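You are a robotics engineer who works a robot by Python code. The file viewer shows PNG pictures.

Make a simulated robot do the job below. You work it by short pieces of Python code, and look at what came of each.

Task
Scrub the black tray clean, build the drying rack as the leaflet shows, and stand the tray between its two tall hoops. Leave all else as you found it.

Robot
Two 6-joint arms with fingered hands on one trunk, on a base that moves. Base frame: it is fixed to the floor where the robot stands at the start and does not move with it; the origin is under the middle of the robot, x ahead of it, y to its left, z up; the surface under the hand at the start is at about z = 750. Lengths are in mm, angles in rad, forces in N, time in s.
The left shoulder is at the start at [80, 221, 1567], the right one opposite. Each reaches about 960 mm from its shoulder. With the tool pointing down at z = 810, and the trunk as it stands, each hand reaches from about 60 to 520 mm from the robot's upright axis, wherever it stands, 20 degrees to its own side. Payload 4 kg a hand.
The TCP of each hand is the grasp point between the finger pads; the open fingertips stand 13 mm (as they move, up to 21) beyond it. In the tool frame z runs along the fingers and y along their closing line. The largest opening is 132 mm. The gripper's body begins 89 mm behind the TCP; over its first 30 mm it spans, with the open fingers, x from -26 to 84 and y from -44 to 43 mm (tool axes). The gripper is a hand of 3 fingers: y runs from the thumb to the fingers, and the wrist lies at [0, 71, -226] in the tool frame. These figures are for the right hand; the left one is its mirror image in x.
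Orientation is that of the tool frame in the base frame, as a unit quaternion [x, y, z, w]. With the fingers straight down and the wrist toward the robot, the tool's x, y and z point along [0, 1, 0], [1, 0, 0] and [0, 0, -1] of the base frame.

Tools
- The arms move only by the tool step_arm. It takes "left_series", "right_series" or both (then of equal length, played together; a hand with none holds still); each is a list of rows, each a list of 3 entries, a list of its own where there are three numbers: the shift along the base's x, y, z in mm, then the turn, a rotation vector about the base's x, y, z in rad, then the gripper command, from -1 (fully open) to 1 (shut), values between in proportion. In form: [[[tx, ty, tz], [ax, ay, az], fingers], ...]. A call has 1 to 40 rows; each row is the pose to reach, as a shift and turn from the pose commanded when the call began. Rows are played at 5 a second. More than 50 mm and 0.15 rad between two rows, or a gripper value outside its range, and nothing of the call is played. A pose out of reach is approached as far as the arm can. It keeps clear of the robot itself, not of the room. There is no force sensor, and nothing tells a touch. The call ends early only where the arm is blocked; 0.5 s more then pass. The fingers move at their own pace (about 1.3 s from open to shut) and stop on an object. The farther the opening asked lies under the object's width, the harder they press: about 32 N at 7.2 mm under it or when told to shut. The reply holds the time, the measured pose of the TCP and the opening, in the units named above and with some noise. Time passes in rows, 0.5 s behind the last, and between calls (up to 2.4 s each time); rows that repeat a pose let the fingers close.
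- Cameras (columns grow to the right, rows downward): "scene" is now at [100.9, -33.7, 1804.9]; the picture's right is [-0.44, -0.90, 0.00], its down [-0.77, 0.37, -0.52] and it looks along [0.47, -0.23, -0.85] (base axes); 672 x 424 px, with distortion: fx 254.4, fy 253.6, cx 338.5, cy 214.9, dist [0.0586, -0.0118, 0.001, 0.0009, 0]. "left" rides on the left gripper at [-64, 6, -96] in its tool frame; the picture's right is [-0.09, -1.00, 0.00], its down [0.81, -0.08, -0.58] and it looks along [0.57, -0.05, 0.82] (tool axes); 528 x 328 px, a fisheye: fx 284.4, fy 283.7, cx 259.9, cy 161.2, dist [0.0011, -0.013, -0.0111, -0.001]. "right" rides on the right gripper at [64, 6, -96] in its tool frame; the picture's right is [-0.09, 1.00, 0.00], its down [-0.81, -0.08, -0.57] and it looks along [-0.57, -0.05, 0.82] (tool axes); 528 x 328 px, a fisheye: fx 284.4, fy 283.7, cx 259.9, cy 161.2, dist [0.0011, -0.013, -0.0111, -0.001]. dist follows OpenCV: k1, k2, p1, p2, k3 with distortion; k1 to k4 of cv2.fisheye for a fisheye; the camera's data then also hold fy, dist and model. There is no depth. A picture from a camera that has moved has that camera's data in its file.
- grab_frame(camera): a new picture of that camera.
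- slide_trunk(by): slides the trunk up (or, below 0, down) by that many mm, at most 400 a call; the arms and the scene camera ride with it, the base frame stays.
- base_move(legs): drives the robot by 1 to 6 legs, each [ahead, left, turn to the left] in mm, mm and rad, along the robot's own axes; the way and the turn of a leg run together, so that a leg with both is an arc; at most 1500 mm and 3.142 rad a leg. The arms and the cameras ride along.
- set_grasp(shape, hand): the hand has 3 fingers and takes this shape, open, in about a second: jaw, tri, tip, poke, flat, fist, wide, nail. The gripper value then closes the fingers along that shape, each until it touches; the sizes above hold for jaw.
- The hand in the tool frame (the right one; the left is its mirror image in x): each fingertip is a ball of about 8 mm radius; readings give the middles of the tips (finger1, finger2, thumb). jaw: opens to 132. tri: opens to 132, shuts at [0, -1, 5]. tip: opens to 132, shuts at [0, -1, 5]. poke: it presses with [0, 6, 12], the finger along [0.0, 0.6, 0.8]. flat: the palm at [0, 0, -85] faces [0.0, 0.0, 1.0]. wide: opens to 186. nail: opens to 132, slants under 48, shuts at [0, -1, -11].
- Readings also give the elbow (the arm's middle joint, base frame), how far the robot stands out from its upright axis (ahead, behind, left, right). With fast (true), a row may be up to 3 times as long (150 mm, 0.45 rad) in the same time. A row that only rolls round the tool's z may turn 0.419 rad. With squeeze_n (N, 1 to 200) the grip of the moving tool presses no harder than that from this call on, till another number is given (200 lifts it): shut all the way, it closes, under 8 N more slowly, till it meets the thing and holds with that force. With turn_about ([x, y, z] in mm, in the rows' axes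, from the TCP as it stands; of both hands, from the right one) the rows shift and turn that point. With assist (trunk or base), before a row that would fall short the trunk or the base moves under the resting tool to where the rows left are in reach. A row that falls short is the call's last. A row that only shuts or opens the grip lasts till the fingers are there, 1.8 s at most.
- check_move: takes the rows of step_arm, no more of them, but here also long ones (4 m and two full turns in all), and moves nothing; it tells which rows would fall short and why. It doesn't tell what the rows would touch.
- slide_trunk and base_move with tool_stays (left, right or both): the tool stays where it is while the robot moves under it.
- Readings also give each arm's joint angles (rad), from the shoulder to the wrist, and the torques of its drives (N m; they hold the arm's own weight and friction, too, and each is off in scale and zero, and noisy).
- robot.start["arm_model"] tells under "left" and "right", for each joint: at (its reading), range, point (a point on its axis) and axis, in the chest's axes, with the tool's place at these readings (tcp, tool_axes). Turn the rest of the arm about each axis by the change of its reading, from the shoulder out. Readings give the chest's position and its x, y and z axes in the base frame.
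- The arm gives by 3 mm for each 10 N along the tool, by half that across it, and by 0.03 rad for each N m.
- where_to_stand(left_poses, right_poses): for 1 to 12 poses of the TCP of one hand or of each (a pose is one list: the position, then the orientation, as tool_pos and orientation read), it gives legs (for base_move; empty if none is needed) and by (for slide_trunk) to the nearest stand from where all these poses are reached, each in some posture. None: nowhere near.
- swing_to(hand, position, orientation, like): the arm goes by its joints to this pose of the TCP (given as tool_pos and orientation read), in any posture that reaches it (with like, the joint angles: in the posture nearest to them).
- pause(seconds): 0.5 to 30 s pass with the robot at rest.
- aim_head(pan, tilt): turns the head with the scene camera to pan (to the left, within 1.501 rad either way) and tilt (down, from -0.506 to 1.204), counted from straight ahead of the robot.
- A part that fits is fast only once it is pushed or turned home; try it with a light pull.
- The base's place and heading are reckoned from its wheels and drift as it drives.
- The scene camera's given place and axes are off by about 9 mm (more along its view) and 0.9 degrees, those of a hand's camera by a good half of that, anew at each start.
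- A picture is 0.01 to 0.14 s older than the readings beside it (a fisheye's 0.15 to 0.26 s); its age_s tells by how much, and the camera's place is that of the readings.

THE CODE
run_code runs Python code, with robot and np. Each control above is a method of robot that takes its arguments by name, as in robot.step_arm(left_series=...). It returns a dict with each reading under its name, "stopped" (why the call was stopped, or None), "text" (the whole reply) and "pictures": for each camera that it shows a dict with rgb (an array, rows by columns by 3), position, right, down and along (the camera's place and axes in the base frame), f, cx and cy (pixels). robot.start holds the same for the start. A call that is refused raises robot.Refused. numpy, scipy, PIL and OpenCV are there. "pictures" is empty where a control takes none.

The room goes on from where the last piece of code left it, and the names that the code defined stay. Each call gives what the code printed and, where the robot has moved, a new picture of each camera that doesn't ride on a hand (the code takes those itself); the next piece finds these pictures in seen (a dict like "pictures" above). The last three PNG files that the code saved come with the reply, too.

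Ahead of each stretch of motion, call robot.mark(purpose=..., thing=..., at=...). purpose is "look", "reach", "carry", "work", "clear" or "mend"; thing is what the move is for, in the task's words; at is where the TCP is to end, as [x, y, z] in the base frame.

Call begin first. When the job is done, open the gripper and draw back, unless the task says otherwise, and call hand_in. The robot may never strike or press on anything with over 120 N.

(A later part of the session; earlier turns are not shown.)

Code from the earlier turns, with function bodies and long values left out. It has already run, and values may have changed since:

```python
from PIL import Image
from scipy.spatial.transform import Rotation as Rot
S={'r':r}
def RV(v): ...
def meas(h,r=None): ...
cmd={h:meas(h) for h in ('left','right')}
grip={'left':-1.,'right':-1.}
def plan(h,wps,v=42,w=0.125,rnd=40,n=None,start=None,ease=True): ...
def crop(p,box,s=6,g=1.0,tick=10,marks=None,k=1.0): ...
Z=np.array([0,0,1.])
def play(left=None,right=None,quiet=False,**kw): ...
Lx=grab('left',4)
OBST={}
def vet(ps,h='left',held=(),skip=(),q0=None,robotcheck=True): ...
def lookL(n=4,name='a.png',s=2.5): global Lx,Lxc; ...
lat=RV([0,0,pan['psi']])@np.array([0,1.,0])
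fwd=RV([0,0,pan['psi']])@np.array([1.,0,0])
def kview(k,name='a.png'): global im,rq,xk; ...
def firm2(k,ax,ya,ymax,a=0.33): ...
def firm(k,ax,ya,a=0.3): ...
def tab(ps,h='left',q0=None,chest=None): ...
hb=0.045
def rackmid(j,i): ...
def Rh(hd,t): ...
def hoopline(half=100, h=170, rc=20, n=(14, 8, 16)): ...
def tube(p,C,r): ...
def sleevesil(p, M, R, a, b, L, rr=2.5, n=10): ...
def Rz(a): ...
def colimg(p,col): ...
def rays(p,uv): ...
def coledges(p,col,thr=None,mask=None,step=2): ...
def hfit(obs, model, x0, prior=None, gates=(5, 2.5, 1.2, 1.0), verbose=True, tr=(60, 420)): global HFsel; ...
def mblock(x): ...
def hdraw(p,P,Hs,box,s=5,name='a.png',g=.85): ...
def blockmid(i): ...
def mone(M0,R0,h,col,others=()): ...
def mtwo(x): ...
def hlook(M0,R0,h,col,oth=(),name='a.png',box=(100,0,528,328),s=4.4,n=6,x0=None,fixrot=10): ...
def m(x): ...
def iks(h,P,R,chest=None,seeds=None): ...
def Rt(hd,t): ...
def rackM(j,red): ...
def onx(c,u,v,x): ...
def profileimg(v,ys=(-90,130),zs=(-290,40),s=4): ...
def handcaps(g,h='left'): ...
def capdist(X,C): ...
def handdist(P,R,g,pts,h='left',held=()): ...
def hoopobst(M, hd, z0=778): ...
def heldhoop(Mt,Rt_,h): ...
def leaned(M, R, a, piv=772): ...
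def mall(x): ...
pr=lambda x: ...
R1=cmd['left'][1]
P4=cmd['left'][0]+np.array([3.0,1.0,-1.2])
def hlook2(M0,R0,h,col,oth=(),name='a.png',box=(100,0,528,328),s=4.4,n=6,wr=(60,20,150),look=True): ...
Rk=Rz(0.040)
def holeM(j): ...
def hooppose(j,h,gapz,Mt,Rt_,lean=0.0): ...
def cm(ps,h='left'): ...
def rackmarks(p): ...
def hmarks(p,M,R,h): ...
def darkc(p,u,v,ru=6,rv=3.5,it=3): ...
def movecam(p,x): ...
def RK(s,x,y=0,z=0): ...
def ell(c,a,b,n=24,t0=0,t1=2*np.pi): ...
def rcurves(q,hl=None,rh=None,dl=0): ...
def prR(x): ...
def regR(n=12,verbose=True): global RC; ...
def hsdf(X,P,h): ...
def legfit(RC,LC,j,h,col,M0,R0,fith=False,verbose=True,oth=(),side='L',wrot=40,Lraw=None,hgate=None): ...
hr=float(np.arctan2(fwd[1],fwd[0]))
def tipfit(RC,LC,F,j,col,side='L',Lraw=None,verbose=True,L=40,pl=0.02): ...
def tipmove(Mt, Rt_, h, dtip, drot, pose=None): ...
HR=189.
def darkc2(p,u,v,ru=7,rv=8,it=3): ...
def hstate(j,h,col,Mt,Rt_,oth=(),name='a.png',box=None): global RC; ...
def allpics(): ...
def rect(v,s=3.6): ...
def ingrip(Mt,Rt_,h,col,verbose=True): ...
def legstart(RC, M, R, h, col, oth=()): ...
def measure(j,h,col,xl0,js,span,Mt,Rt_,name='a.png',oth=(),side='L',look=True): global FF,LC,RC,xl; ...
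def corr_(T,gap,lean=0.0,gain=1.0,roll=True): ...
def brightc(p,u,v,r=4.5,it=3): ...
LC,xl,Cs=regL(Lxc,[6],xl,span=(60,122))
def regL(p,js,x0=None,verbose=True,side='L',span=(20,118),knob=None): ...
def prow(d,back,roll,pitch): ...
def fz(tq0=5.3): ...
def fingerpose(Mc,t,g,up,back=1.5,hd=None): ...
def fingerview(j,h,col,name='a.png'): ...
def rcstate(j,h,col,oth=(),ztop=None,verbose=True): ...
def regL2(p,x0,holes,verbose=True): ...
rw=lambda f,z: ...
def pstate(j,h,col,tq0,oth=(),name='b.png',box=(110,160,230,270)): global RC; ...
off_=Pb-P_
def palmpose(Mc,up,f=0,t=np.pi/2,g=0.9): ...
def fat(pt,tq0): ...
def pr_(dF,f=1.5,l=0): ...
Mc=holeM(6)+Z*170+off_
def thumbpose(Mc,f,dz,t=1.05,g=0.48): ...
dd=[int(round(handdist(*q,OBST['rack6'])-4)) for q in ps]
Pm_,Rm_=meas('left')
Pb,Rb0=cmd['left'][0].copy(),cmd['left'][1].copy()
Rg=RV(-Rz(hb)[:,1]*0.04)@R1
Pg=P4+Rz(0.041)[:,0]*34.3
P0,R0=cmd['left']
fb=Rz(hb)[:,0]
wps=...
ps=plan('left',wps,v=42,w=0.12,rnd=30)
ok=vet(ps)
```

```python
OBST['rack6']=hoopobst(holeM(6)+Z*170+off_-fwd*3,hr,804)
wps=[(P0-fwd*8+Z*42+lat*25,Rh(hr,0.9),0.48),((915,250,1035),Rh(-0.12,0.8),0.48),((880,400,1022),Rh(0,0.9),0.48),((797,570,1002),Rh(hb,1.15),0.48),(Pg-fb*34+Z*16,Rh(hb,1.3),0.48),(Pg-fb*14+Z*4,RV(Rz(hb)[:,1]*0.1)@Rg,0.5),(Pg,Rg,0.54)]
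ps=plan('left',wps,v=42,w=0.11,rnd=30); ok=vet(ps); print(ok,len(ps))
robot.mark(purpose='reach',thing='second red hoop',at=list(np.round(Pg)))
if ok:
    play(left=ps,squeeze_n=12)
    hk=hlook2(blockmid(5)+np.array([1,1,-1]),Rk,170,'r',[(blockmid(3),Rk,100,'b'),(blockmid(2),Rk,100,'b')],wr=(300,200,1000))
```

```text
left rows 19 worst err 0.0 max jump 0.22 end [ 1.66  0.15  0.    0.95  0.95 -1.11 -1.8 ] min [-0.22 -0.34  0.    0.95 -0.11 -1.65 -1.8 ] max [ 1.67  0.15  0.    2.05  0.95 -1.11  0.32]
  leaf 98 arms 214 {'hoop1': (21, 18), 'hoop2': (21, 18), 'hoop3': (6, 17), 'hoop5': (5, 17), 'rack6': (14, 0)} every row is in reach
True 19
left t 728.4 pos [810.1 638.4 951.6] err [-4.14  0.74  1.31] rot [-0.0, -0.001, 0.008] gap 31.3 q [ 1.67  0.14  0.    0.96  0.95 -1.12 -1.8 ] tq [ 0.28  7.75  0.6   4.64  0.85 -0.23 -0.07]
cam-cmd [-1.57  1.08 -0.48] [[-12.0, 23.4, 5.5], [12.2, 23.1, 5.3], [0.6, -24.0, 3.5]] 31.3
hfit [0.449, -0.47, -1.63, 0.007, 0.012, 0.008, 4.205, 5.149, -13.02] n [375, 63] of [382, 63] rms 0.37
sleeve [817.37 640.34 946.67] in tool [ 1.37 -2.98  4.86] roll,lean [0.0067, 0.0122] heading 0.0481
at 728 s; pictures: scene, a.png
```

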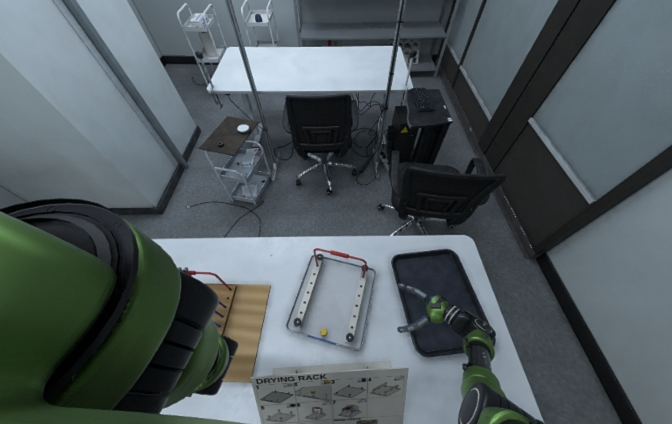

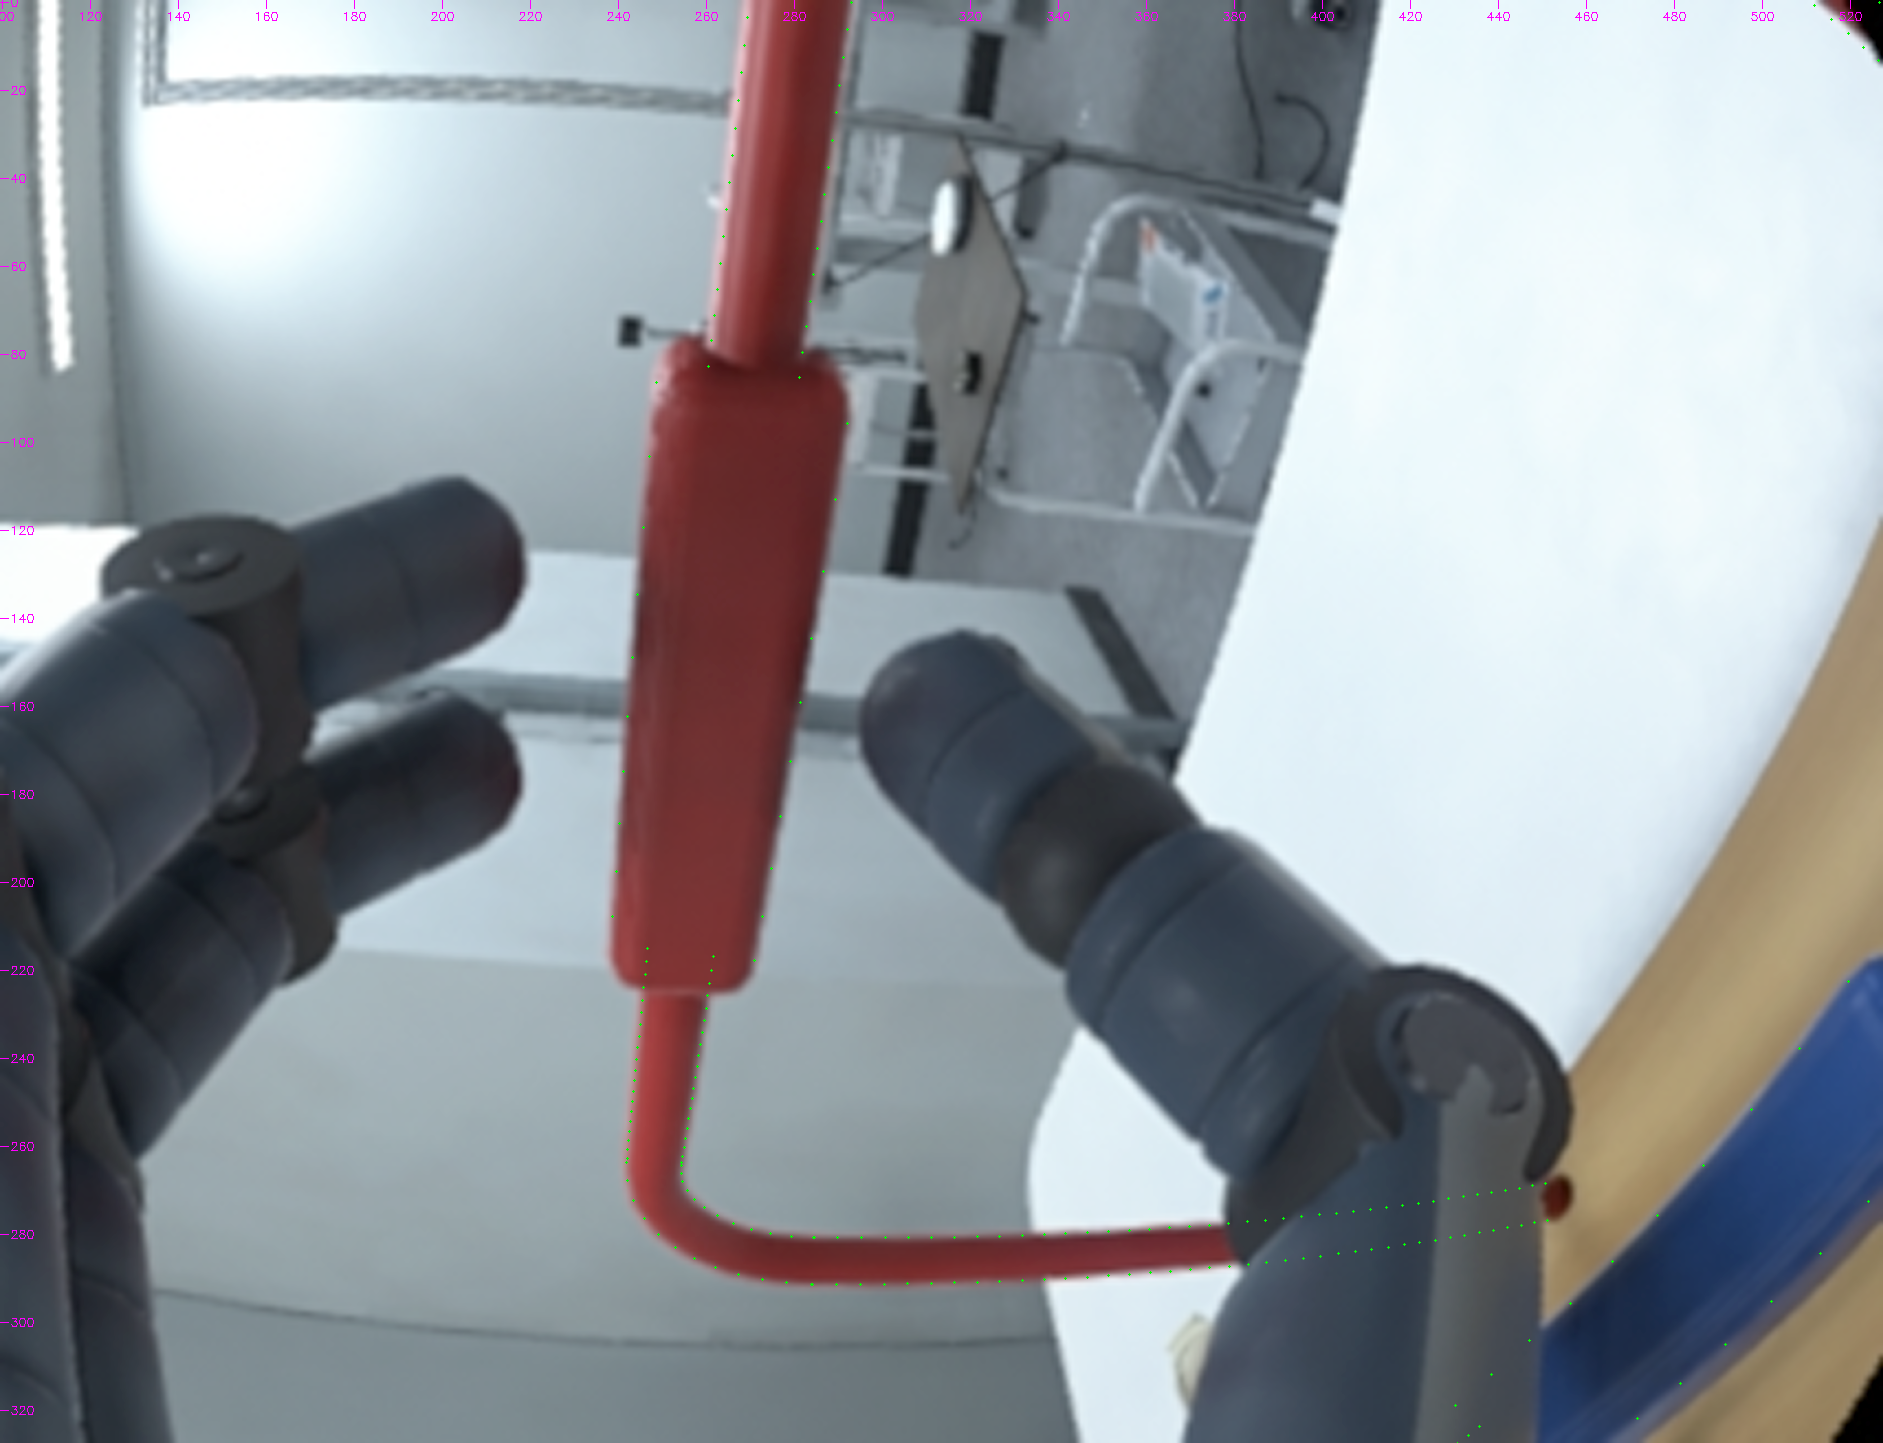

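```python
R5=cmd['left'][1]; P5=cmd['left'][0]+np.array([1.4,0.8,-2.2])
robot.mark(purpose='reach',thing='second red hoop',at=list(np.round(P5)))
play(left=[(P5,R5,0.58),(P5,R5,0.58),(P5,R5,1.0)],squeeze_n=12)
lookL(6,None); Mt,Rt_=ingrip(np.array([0,-1.3,3.5]),hk[3],170,'r')
if abs(Mt[2]-3.6)<2.5 and S['r']['left_finger_gap']>10.5:
    robot.mark(purpose='carry',thing='second red hoop',at=list(np.round(P5+Z*40)))
    play(left=[(P5+Z*d,R5,1.0) for d in (3,8,14,21,30,40)])
    lookL(6,'a.png',2.5); Mt,Rt_=ingrip(Mt,Rt_,HR,'r'); print(np.round(Rt_,3).tolist())
```

```text
left t 730.4 pos [811.7 639.2 949.8] err [-3.94  0.74  1.71] rot [-0.0, -0.003, 0.014] gap 11.8 q [ 1.67  0.15  0.    0.95  0.95 -1.11 -1.81] tq [-0.03  8.4   0.62  4.3   0.74 -0.17 -0.06]
cam-cmd [-2.46  1.57 -0.05] [[-12.6, 14.0, 4.8], [11.6, 13.6, 5.1], [0.0, -14.2, 3.9]] 11.8
hfit [0.623, 0.739, -0.479, 0.001, -0.003, -0.0] n [315] of [324] rms 0.35
sleeve in tool [ 0.62 -0.56  3.02] rot [0.0012, -0.0026, -0.0003] [[-12.6, 14.0, 4.8], [11.6, 13.6, 5.1], [0.0, -14.2, 3.9]]
left t 732.8 pos [811.3 639.1 987.8] err [-4.34  0.64 -0.29] rot [-0.0, -0.001, 0.012] gap 11.9 q [ 1.67  0.08  0.    1.17  0.9  -1.2  -1.67] tq [ 0.32  7.51  0.59  5.24  0.94 -0.14 -0.01]
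cam-cmd [-2.41  0.52  0.35] [[-12.6, 14.0, 4.8], [11.6, 13.6, 5.1], [0.0, -14.2, 3.9]] 11.9
hfit [0.34, -0.15, -0.073, -0.0, 0.021, 0.004] n [334] of [354] rms 0.3
sleeve in tool [ 0.96 -0.71  2.95] rot [-0.0004, 0.0206, 0.0035] [[-12.6, 14.0, 4.8], [11.6, 13.6, 5.1], [0.0, -14.2, 3.9]]
[[0.003, 1.0, -0.007], [0.001, 0.007, 1.0], [1.0, -0.003, -0.001]]
at 733 s; pictures: scene, a.png
```

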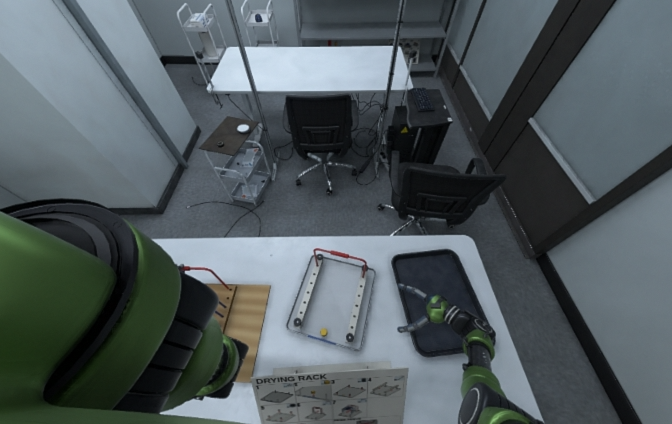

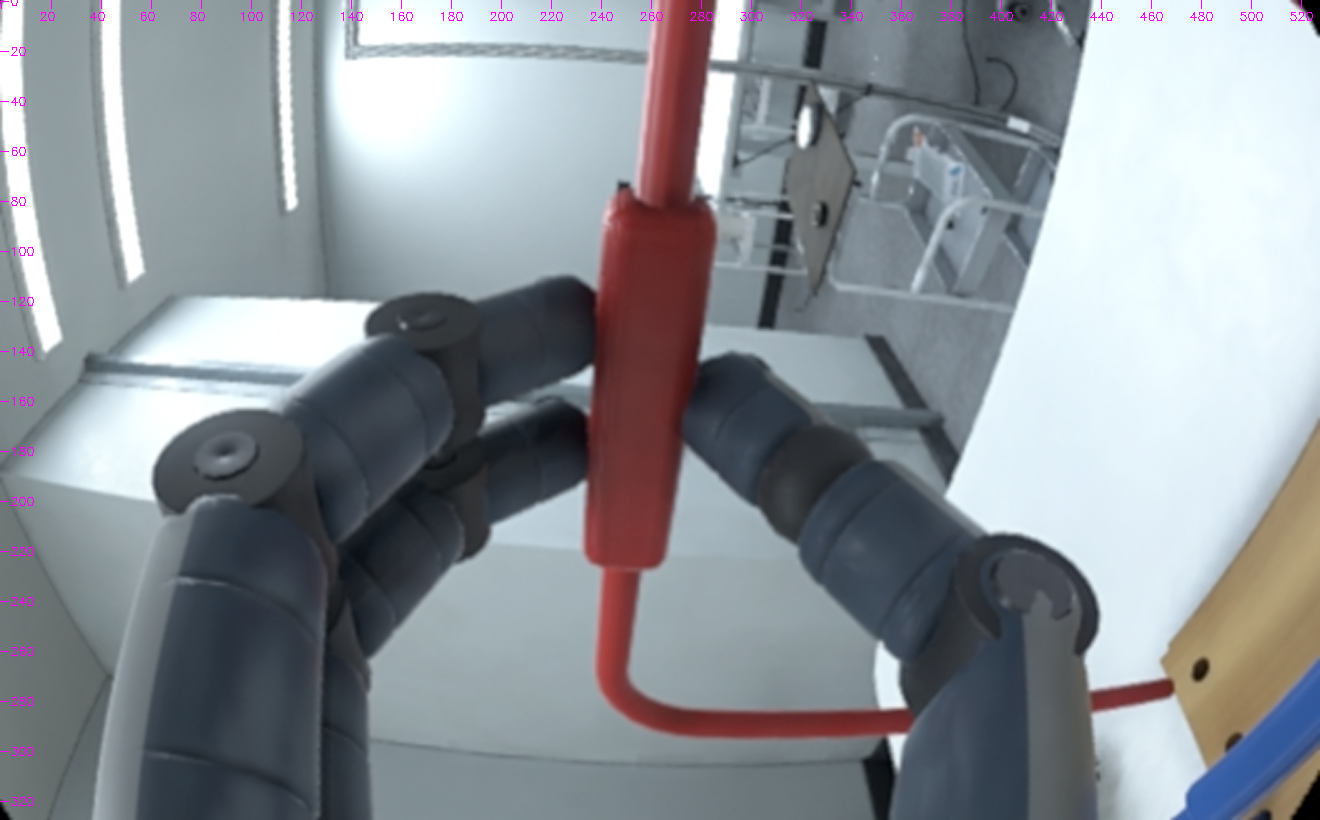

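```python
OBST.pop('hoop5',None)
# what the first hoop needed: command pose against the nominal one
def hoopcmd(j,h,gapz,Mt,Rt_):
    Rw=Rz(hr+0.006)@RV([0.0,0.0,0]); Mw=holeM(j)+Z*(gapz+h); T=Rw@Rt_.T; return Mw-T@Mt+np.array([-3.0,2.0,0.0]),T
Pr,Rr=hoopcmd(5,HR,12,Mt,Rt_); print(Pr,Rot.from_matrix(Rr@Rh(hr,np.pi/2).T).as_rotvec())
Pc,Rc_=cmd['left']; lb=Rz(hb)[:,1]; Rlev=Rz(hb-hr)@Rr
for pit in (0.3,0.4,0.5):
    Rp=lambda hd,p:Rz(hd-hr)@RV(lat*p)@Rr
    wps=[(Pc+Z*25-lb*40+fb*14,Rlev,1.0),(np.r_[875,470,1026],Rp(0.0,0.05),1.0),(np.r_[930,360,1022],Rp(-0.15,pit*.7),1.0),(Pr+lat*175+Z*10+fwd*4,Rp(hr,pit),1.0),(Pr+lat*110+Z*10+fwd*2,Rp(hr,pit),1.0),(Pr+lat*30+Z*16,Rp(hr,pit*.3),1.0),(Pr+Z*9,Rr,1.0),(Pr,Rr,1.0)]
    ps=plan('left',wps,rnd=30,v=34,w=0.09); print(pit); ok=vet(ps,held=heldhoop(Mt,Rt_,HR)); print(ok,len(ps))
    if ok: break
tab(ps)
```

```text
[ 883.84  101.8  1005.43] [-0.01  0.    0.  ]
0.3
left rows 19 worst err 0.0 max jump 0.38 end [-0.39 -0.46  0.    1.69 -0.74 -0.53  0.98] min [-0.39 -0.52  0.    1.24 -0.74 -1.2  -1.64] max [ 1.63  0.04  0.    1.92  0.9  -0.53  0.98]
  leaf 59 arms 202 {'railL': (9, 18), 'railR': (9, 18), 'rack6': (23, 18)} left hand would fall short: row 13, 14, 15, 16, 17, 18, 19 (row 13: the arm would meet the robot's body; short by 12.0 mm and 0.0 rad; another posture of the arm reaches the last pose; with assist the robot looks for a place from 
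False 19
0.4
left rows 20 worst err 0.0 max jump 0.3 end [-0.39 -0.46  0.    1.69 -0.74 -0.53  0.98] min [-0.39 -0.51  0.    1.24 -0.74 -1.2  -1.64] max [ 1.63  0.04  0.    1.96  0.9  -0.53  0.98]
  leaf 59 arms 210 {'railL': (9, 19), 'railR': (9, 19), 'rack6': (23, 19)} left hand would fall short: row 14, 15, 16, 17, 18, 19, 20 (row 14: the arm would meet the robot's body; short by 27.0 mm and 0.0 rad; another posture of the arm reaches the last pose; with assist the robot looks for a place from 
False 20
0.5
left rows 21 worst err 0.0 max jump 0.26 end [-0.39 -0.46  0.    1.69 -0.74 -0.53  0.98] min [-0.39 -0.51  0.    1.24 -0.74 -1.24 -1.64] max [ 1.63  0.04  0.    1.99  0.9  -0.53  0.98]
  leaf 59 arms 202 {'railL': (9, 20), 'railR': (9, 20), 'rack6': (23, 20)} every row is in reach
True 21
1 [821 624 997] 1.8 [ 1.63  0.04  1.24  0.9  -1.2  -1.64] 99
2 [ 832  597 1011] 2.36 [ 1.59 -0.04  1.37  0.9  -1.2  -1.57] 86
3 [ 843  566 1016] 2.08 [ 1.53 -0.11  1.46  0.89 -1.18 -1.52] 78
4 [ 853  535 1019] 1.86 [ 1.47 -0.18  1.54  0.87 -1.14 -1.47] 75
5 [ 863  504 1023] 1.77 [ 1.39 -0.24  1.61  0.84 -1.11 -1.41] 78
6 [ 875  474 1025] 1.67 [ 1.3  -0.29  1.68  0.8  -1.06 -1.33] 83
7 [ 888  444 1025] 1.56 [ 1.19 -0.32  1.74  0.7  -1.05 -1.2 ] 89
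8 [ 902  416 1024] 1.51 [ 1.06 -0.34  1.8   0.58 -1.06 -1.05] 94
9 [ 916  387 1023] 1.47 [ 0.94 -0.33  1.84  0.46 -1.1  -0.91] 98
10 [ 926  356 1022] 1.44 [ 0.81 -0.33  1.88  0.35 -1.15 -0.76] 102
11 [ 926  324 1019] 1.42 [ 0.68 -0.35  1.91  0.27 -1.19 -0.63] 106
12 [ 923  291 1017] 1.4 [ 0.55 -0.37  1.95  0.19 -1.22 -0.5 ] 110
13 [ 918  259 1016] 1.39 [ 0.43 -0.39  1.97  0.14 -1.24 -0.37] 113
14 [ 911  227 1016] 1.39 [ 0.29 -0.41  1.99  0.09 -1.21 -0.23] 116
15 [ 904  196 1017] 1.4 [ 0.16 -0.45  1.99  0.04 -1.09 -0.09] 120
16 [ 899  175 1018] 1.4 [ 0.05 -0.48  1.96 -0.01 -0.95  0.03] 121
17 [ 895  155 1020] 1.41 [-0.06 -0.5   1.93 -0.1  -0.82  0.18] 114
18 [ 891  136 1020] 1.42 [-0.17 -0.51  1.88 -0.24 -0.7   0.38] 103
19 [ 887  118 1018] 1.46 [-0.29 -0.5   1.81 -0.45 -0.61  0.64] 86
20 [ 884  105 1014] 1.8 [-0.37 -0.48  1.74 -0.66 -0.55  0.89] 68
21 [ 884  102 1005] 2.8 [-0.39 -0.46  1.69 -0.74 -0.53  0.98] 59
at 733 s; pictures: scene
```

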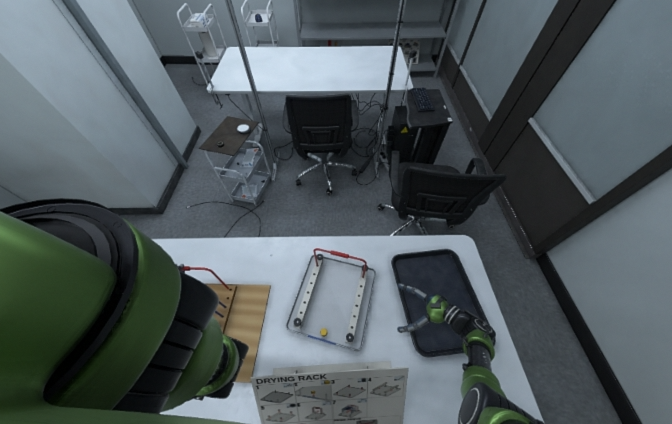

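```python
robot.mark(purpose='carry',thing='second red hoop',at=list(np.round(Pr-Z*31)))
if ok: play(left=ps)
lookL(8,None); RC=regR(12,verbose=False); Mt,Rt_=ingrip(Mt,Rt_,HR,'r')
M6,R6=rcstate(6,HR,'r'); oth6=[(M6,R6,175.)]
T1=measure(5,HR,'r',np.array([7.6,-3.8,1.5,0,0,-0.002]),[5,4],(10,85),Mt,Rt_,oth=oth6,look=False)
Image.fromarray(np.hstack([crop(Lx,(200,0,528,328),3,.85,20),np.ascontiguousarray(crop(RC,(80,0,300,328),3,.85,0)[::-1,::-1])])).save('b.png')
```

```text
left t 737.7 pos [ 880.   103.  1005.3] err [-3.84  1.2  -0.13] rot [-0.007, -0.001, 0.008] gap 11.9 q [-0.4  -0.47  0.    1.7  -0.76 -0.53  1.02] tq [ 0.25  0.71  0.63  5.42 -0.47  0.57 -0.05]
cam-cmd [-2.47  1.57  0.09] [[-12.6, 14.0, 4.8], [11.6, 13.6, 5.1], [0.0, -14.2, 3.9]] 11.9
hfit [2.755, -0.298, 3.544, 0.001, 0.007, 0.02] n [323] of [640] rms 0.44
sleeve in tool [ 3.72 -1.01  6.49] rot [0.0006, 0.0073, 0.0195] [[-12.6, 14.0, 4.8], [11.6, 13.6, 5.1], [0.0, -14.2, 3.9]]
RC: bar z 974.04 depth 18.66 top fwd,lat [-5.53  0.  ] roll,lean,yaw [0.0, -0.0326, -0.0024]
fit [8.001, -3.981, 2.026, -0.0, 0.0, -0.002] rms 0.07
points [5, 4] res [-0.0, -0.03, -0.0, 0.03]
hfit [-1.185, -1.704, 0.363, -0.003, -0.007, -0.001, 189.028, -0.555, -0.207, 0.004, 0.013, 0.011, 1.801, 0.448, -0.661] n [613, 541] of [622, 640] rms 0.48
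tips (fwd,lat,up) L [ 0.67 -0.92 13.14] R [ 0.48 -1.15 15.1 ] roll,lean,yaw [-0.0098, -0.0073, -0.0024]
hfit [-0.28, -0.696, 0.192, -0.0, -0.001, -0.237, -0.205] n [158, 67] of [158, 71] rms 0.24
local tips (fwd,lat,up) L [ 0.39 -1.62 13.33] R [-0.09 -1.84 15.38]
at 738 s; pictures: scene, a.png, b.png
```

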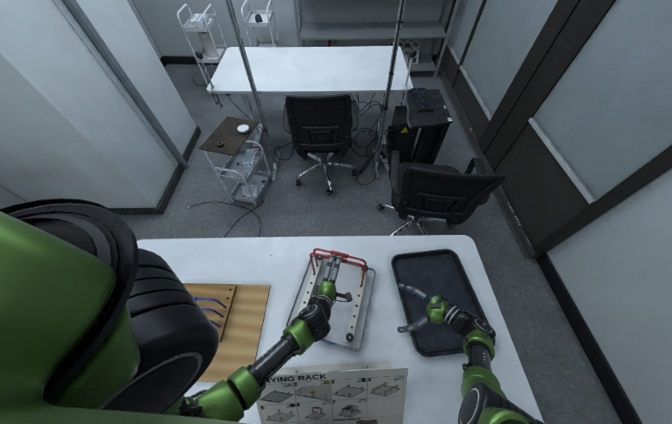

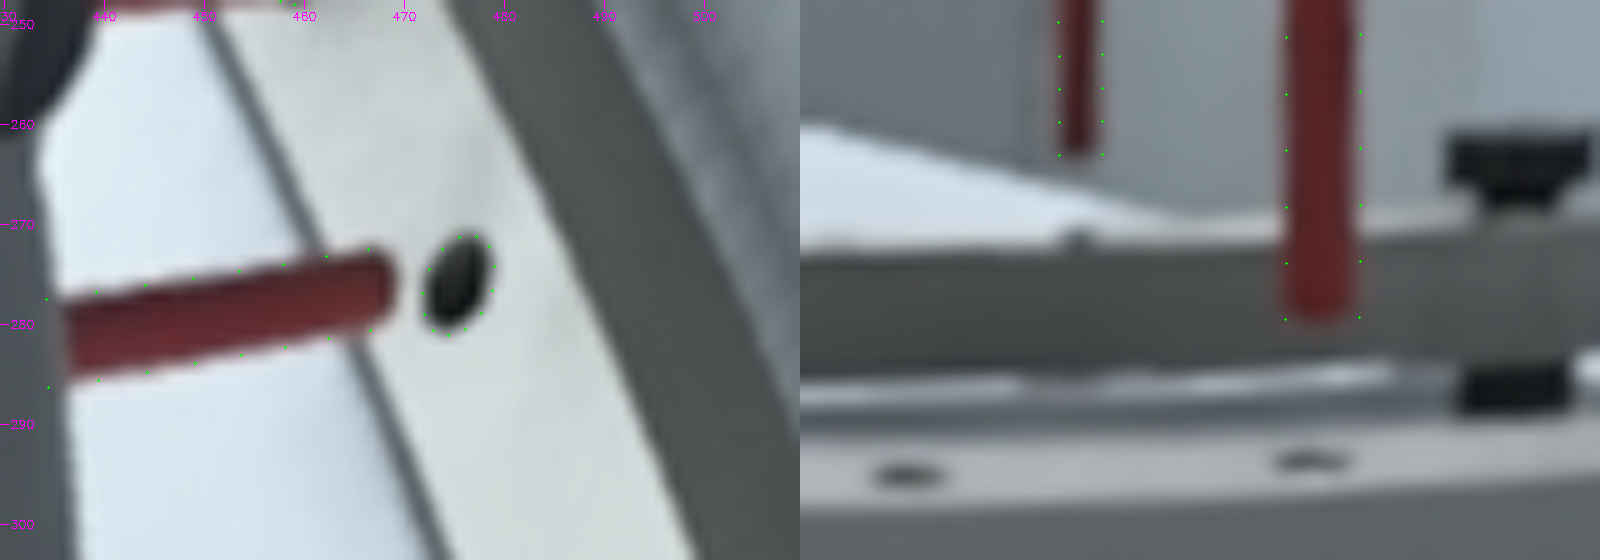

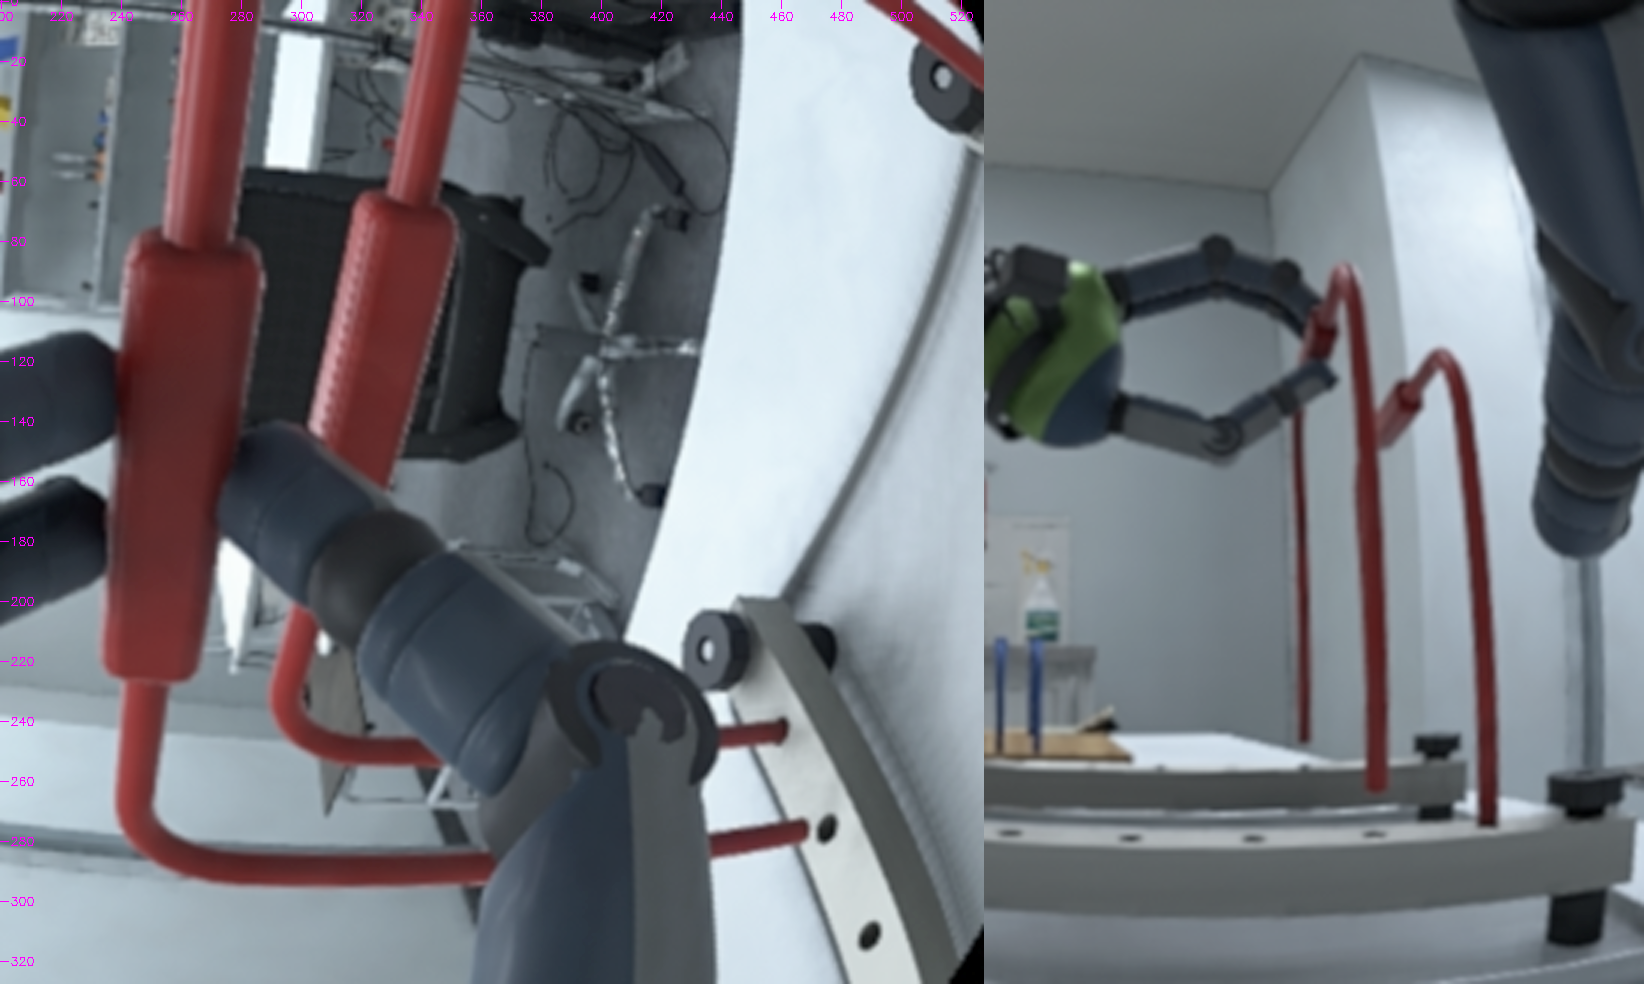

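```python
Mt=np.array([0.96,-0.71,2.95]); Rt_=Rt_@RV([0,0,-0.0195])
Pn,Rn=tipmove(Mt,Rt_,HR,[-0.3,1.2,-10.3],[0.004,0,0.0])
play(left=plan('left',[(Pn,Rn,1.0)],v=5))
T1=measure(5,HR,'r',xl,[5,4],(10,85),Mt,Rt_,oth=oth6)
```

```text
left t 739.1 pos [879.  103.4 996. ] err [-4.63  1.11  0.88] rot [-0.002, 0.002, 0.007] gap 11.9 q [-0.41 -0.46  0.    1.66 -0.79 -0.52  1.05] tq [ 0.21  0.12  0.53  5.22 -0.46  0.58 -0.07]
cam-cmd [-3.36  1.24  1.21] [[-12.6, 14.0, 4.8], [11.6, 13.6, 5.1], [0.0, -14.2, 3.9]] 11.9
fit [8.08, -4.509, 1.831, 0.0, 0.001, -0.002] rms 0.08
points [4] res [0.06, -0.02]
hfit [-0.59, 0.176, -0.029, -0.002, -0.006, -0.005, 189.024, -0.424, -0.224, 0.003, 0.011, 0.012, 2.226, 0.154, -0.184] n [612, 557] of [624, 650] rms 0.49
tips (fwd,lat,up) L [-1.69 -0.34  4.65] R [-2.24 -0.58  4.55] roll,lean,yaw [0.0005, -0.0003, -0.0042]
hfit [-0.356, -0.582, -1.85, -0.01, 0.001, -0.299, -0.221] n [155, 70] of [155, 74] rms 0.26
local tips (fwd,lat,up) L [-2.05 -0.92  2.8 ] R [-2.3  -1.15  4.71]
at 739 s; pictures: scene, a.png
```

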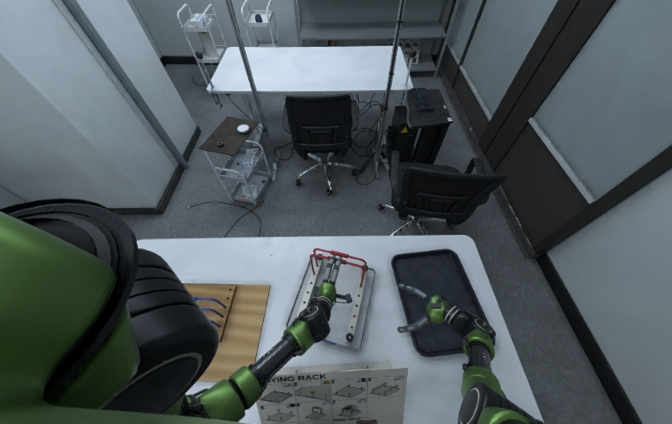

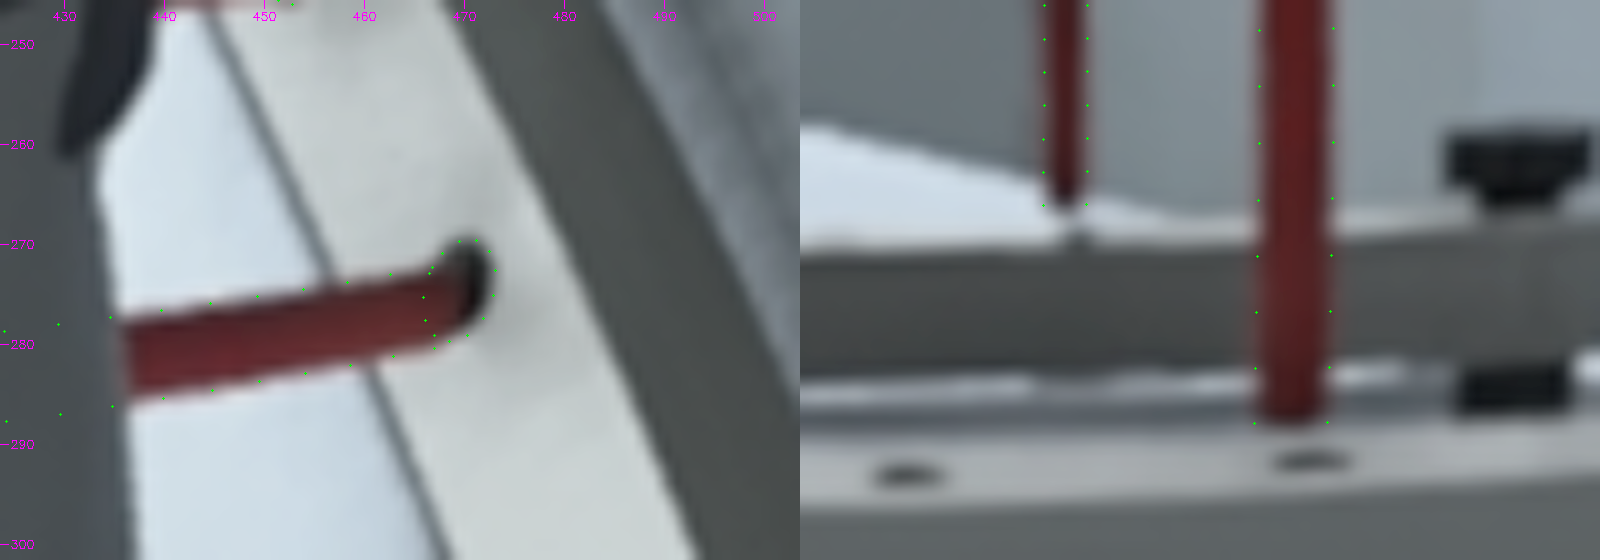

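```python
Pn,Rn=tipmove(Mt,Rt_,HR,[2.1,0.3,-2.0],[0.0,0,0.0])
play(left=plan('left',[(Pn,Rn,1.0)],v=2,ease=False))
T1=measure(5,HR,'r',xl,[5,4],(10,85),Mt,Rt_,oth=oth6)
```

```text
left t 739.8 pos [881.9 102.5 993. ] err [-3.84  0.32 -0.12] rot [-0.002, 0.002, 0.007] gap 11.9 q [-0.4  -0.46  0.    1.65 -0.79 -0.52  1.05] tq [ 0.11  0.8   0.54  5.25 -0.61  0.56  0.  ]
cam-cmd [-3.91  0.5  -0.18] [[-12.6, 14.0, 4.8], [11.6, 13.6, 5.1], [0.0, -14.2, 3.9]] 11.9
fit [7.705, -3.756, 3.172, 0.001, 0.0, -0.0] rms 0.1
points [4] res [0.09, -0.02]
hfit [-0.847, -0.931, -0.25, 0.001, -0.006, -0.005, 189.017, -0.443, -0.234, 0.0, 0.009, 0.012, 2.273, 0.091, -0.461] n [605, 561] of [619, 663] rms 0.44
tips (fwd,lat,up) L [-0.66 -0.21  3.03] R [-1.16 -0.45  1.9 ] roll,lean,yaw [0.0057, -0.0004, -0.004]
hfit [0.001, 0.65, -2.937, -0.008, 0.001, -0.299, -0.199] n [152, 69] of [152, 73] rms 0.31
local tips (fwd,lat,up) L [-0.66  0.44  0.09] R [-1.    0.2   0.49]
at 740 s; pictures: scene, a.png
```

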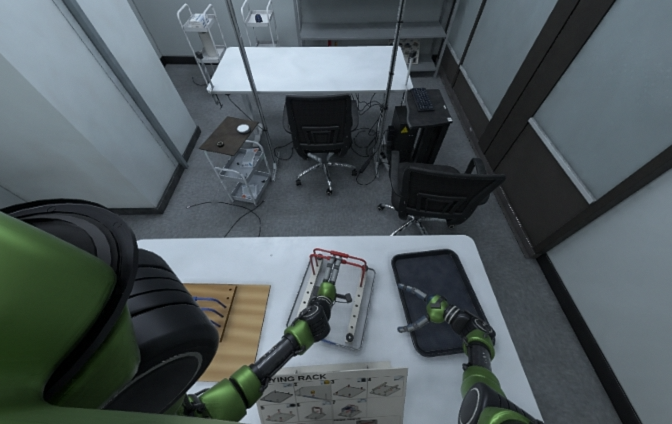

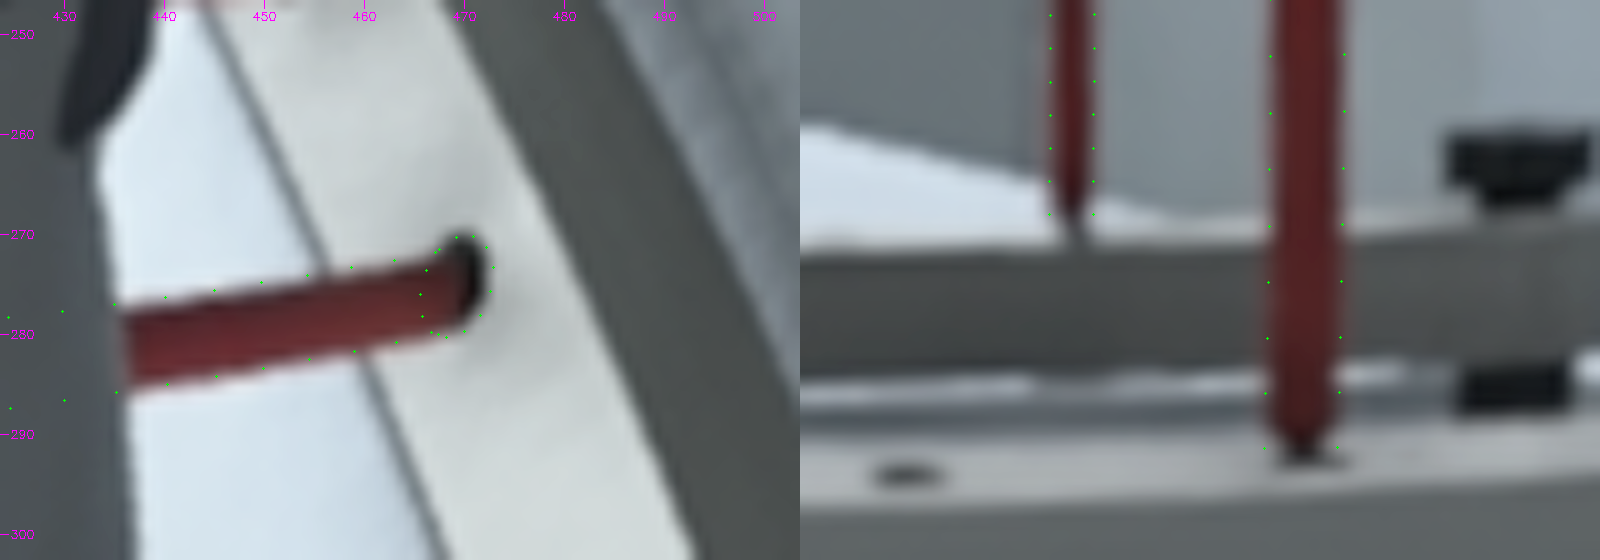

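```python
play(left=[tipmove(Mt,Rt_,HR,[f,0,z],[0.0,0.0,0.0])+(1.0,) for f,z in ((0.9,-1.0),(1.2,-2.6),(1.3,-4.5),(1.3,-7.0))])
lookL(4,None); RC=regR(10,verbose=False); _=rcstate(5,HR,'r',oth6,ztop=988); print('F',round(fz(5.25),1))
Image.fromarray(np.hstack([crop(Lx,(420,220,528,328),6,.85,20),np.ascontiguousarray(crop(RC,(120,20,228,128),6,.85,0)[::-1,::-1])])).save('b.png')
```

```text
left t 741.0 pos [883.6 103.  989.6] err [-3.42  1.07  3.48] rot [-0.0, -0.004, 0.003] gap 12.6 q [-0.39 -0.45  0.    1.62 -0.81 -0.5   1.07] tq [ 0.52 -1.37  0.59  2.6   0.24 -0.57  0.17]
cam-cmd [-2.24 -0.9   2.59] [[-12.4, 14.6, 4.6], [11.7, 14.7, 4.6], [0.1, -13.1, 3.1]] 12.6
RC: bar z 993.0 depth -0.3 top fwd,lat [ 2.54 -0.01] roll,lean,yaw [-0.0001, 0.0069, -0.0103]
F 5.2
at 741 s; pictures: scene, b.png
```

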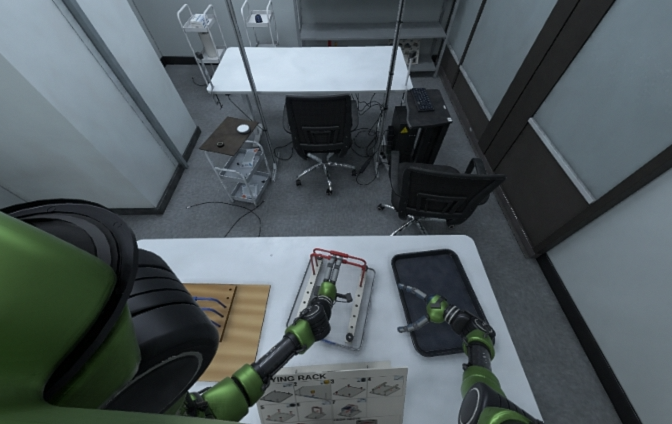

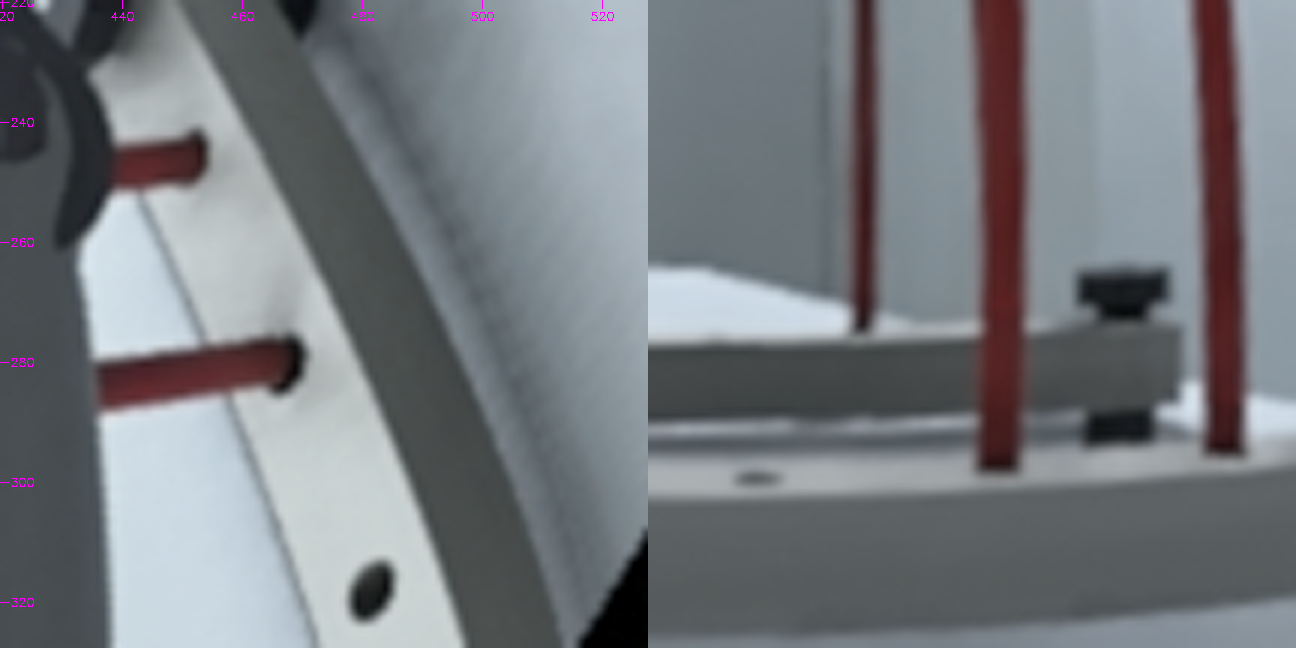

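```python
T1=measure(5,HR,'r',xl,[5,4],(10,85),Mt,Rt_,oth=oth6)
```

```text
cam-cmd [-2.24 -0.9   2.59] [[-12.4, 14.6, 4.6], [11.7, 14.7, 4.6], [0.1, -13.1, 3.1]] 12.6
fit [7.393, -3.952, 3.9, 0.001, 0.0, -0.0] rms 0.12
points [4] res [0.17, -0.03]
hfit [-0.357, 0.604, 1.647, 0.005, -0.009, 0.001, 188.985, -0.499, -0.223, 0.008, 0.008, 0.015, 2.137, -0.196, -0.043] n [599, 541] of [609, 629] rms 0.46
tips (fwd,lat,up) L [2.01 0.77 1.87] R [ 0.25  0.55 -0.04] roll,lean,yaw [0.0096, 0.0056, -0.0103]
hfit [-0.008, 0.307, -4.011, -0.022, -0.0, -0.296, -0.212] n [151, 67] of [151, 70] rms 0.33
local tips (fwd,lat,up) L [ 2.    1.08 -2.14] R [0.23 0.87 0.29]
at 741 s; pictures: a.png
```

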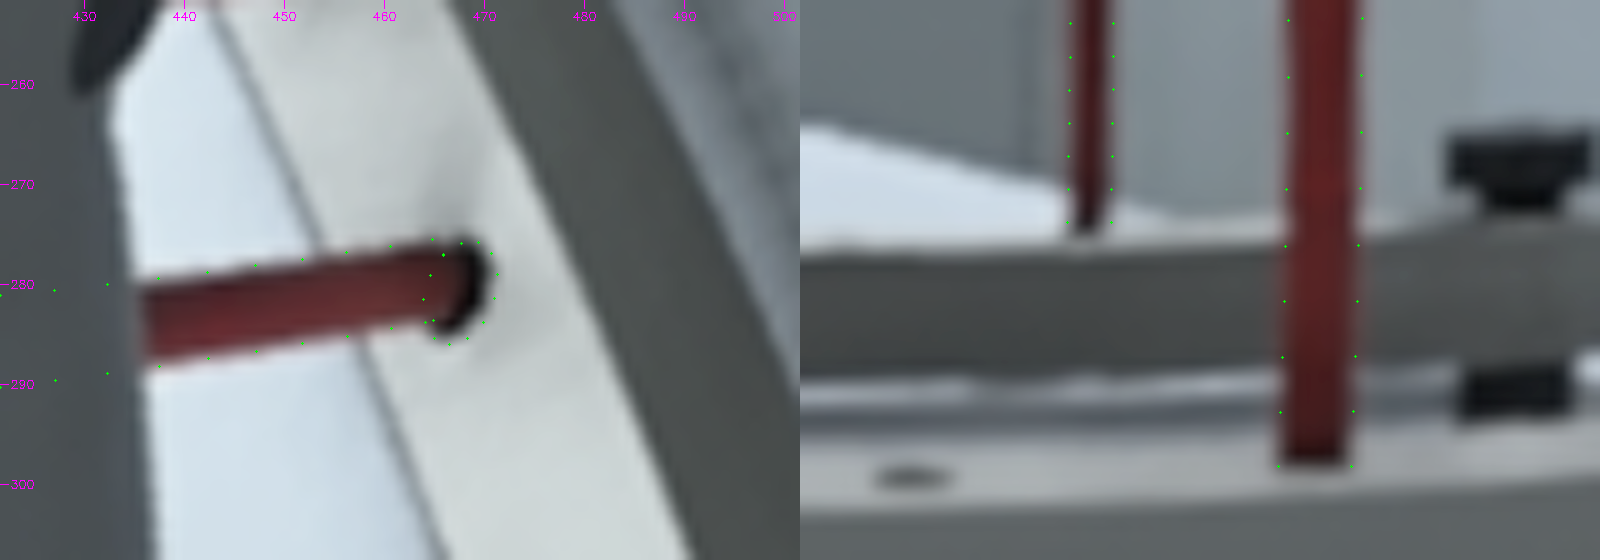

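```python
robot.mark(purpose='mend',thing='second red hoop',at=list(np.round(cmd['left'][0]-Z*3)))
play(left=[tipmove(Mt,Rt_,HR,[f,l,z],[ro,0.0,y])+(1.0,) for f,l,z,ro,y in ((-0.6,-0.2,2.2,0.004,0.005),(-1.3,-0.5,2.6,0.005,0.011),(-1.8,-0.7,1.6,0.005,0.015),(-2.0,-0.7,-0.5,0.003,0.016),(-2.0,-0.7,-2.5,0.0,0.016))])
lookL(4,None); RC=regR(10,verbose=False); _=rcstate(5,HR,'r',oth6,ztop=988); print('F',round(fz(5.25),1))
Image.fromarray(np.hstack([crop(Lx,(420,220,528,328),6,.85,20),np.ascontiguousarray(crop(RC,(120,20,228,128),6,.85,0)[::-1,::-1])])).save('b.png')
```

```text
left t 742.4 pos [880.9 100.4 987.7] err [-4.05 -1.2   4.08] rot [0.001, -0.013, 0.003] gap 12.5 q [-0.43 -0.44  0.    1.61 -0.88 -0.52  1.15] tq [ 1.79 -2.47  0.6   1.49  0.69 -1.06  0.29]
cam-cmd [-2.03 -0.92  3.94] [[-12.4, 14.6, 4.6], [11.7, 14.7, 4.6], [0.1, -13.1, 3.1]] 12.5
RC: bar z 992.69 depth 0.01 top fwd,lat [ 0.97 -0.  ] roll,lean,yaw [-0.0, -0.0005, -0.0099]
F 7.4
at 742 s; pictures: scene, b.png
```

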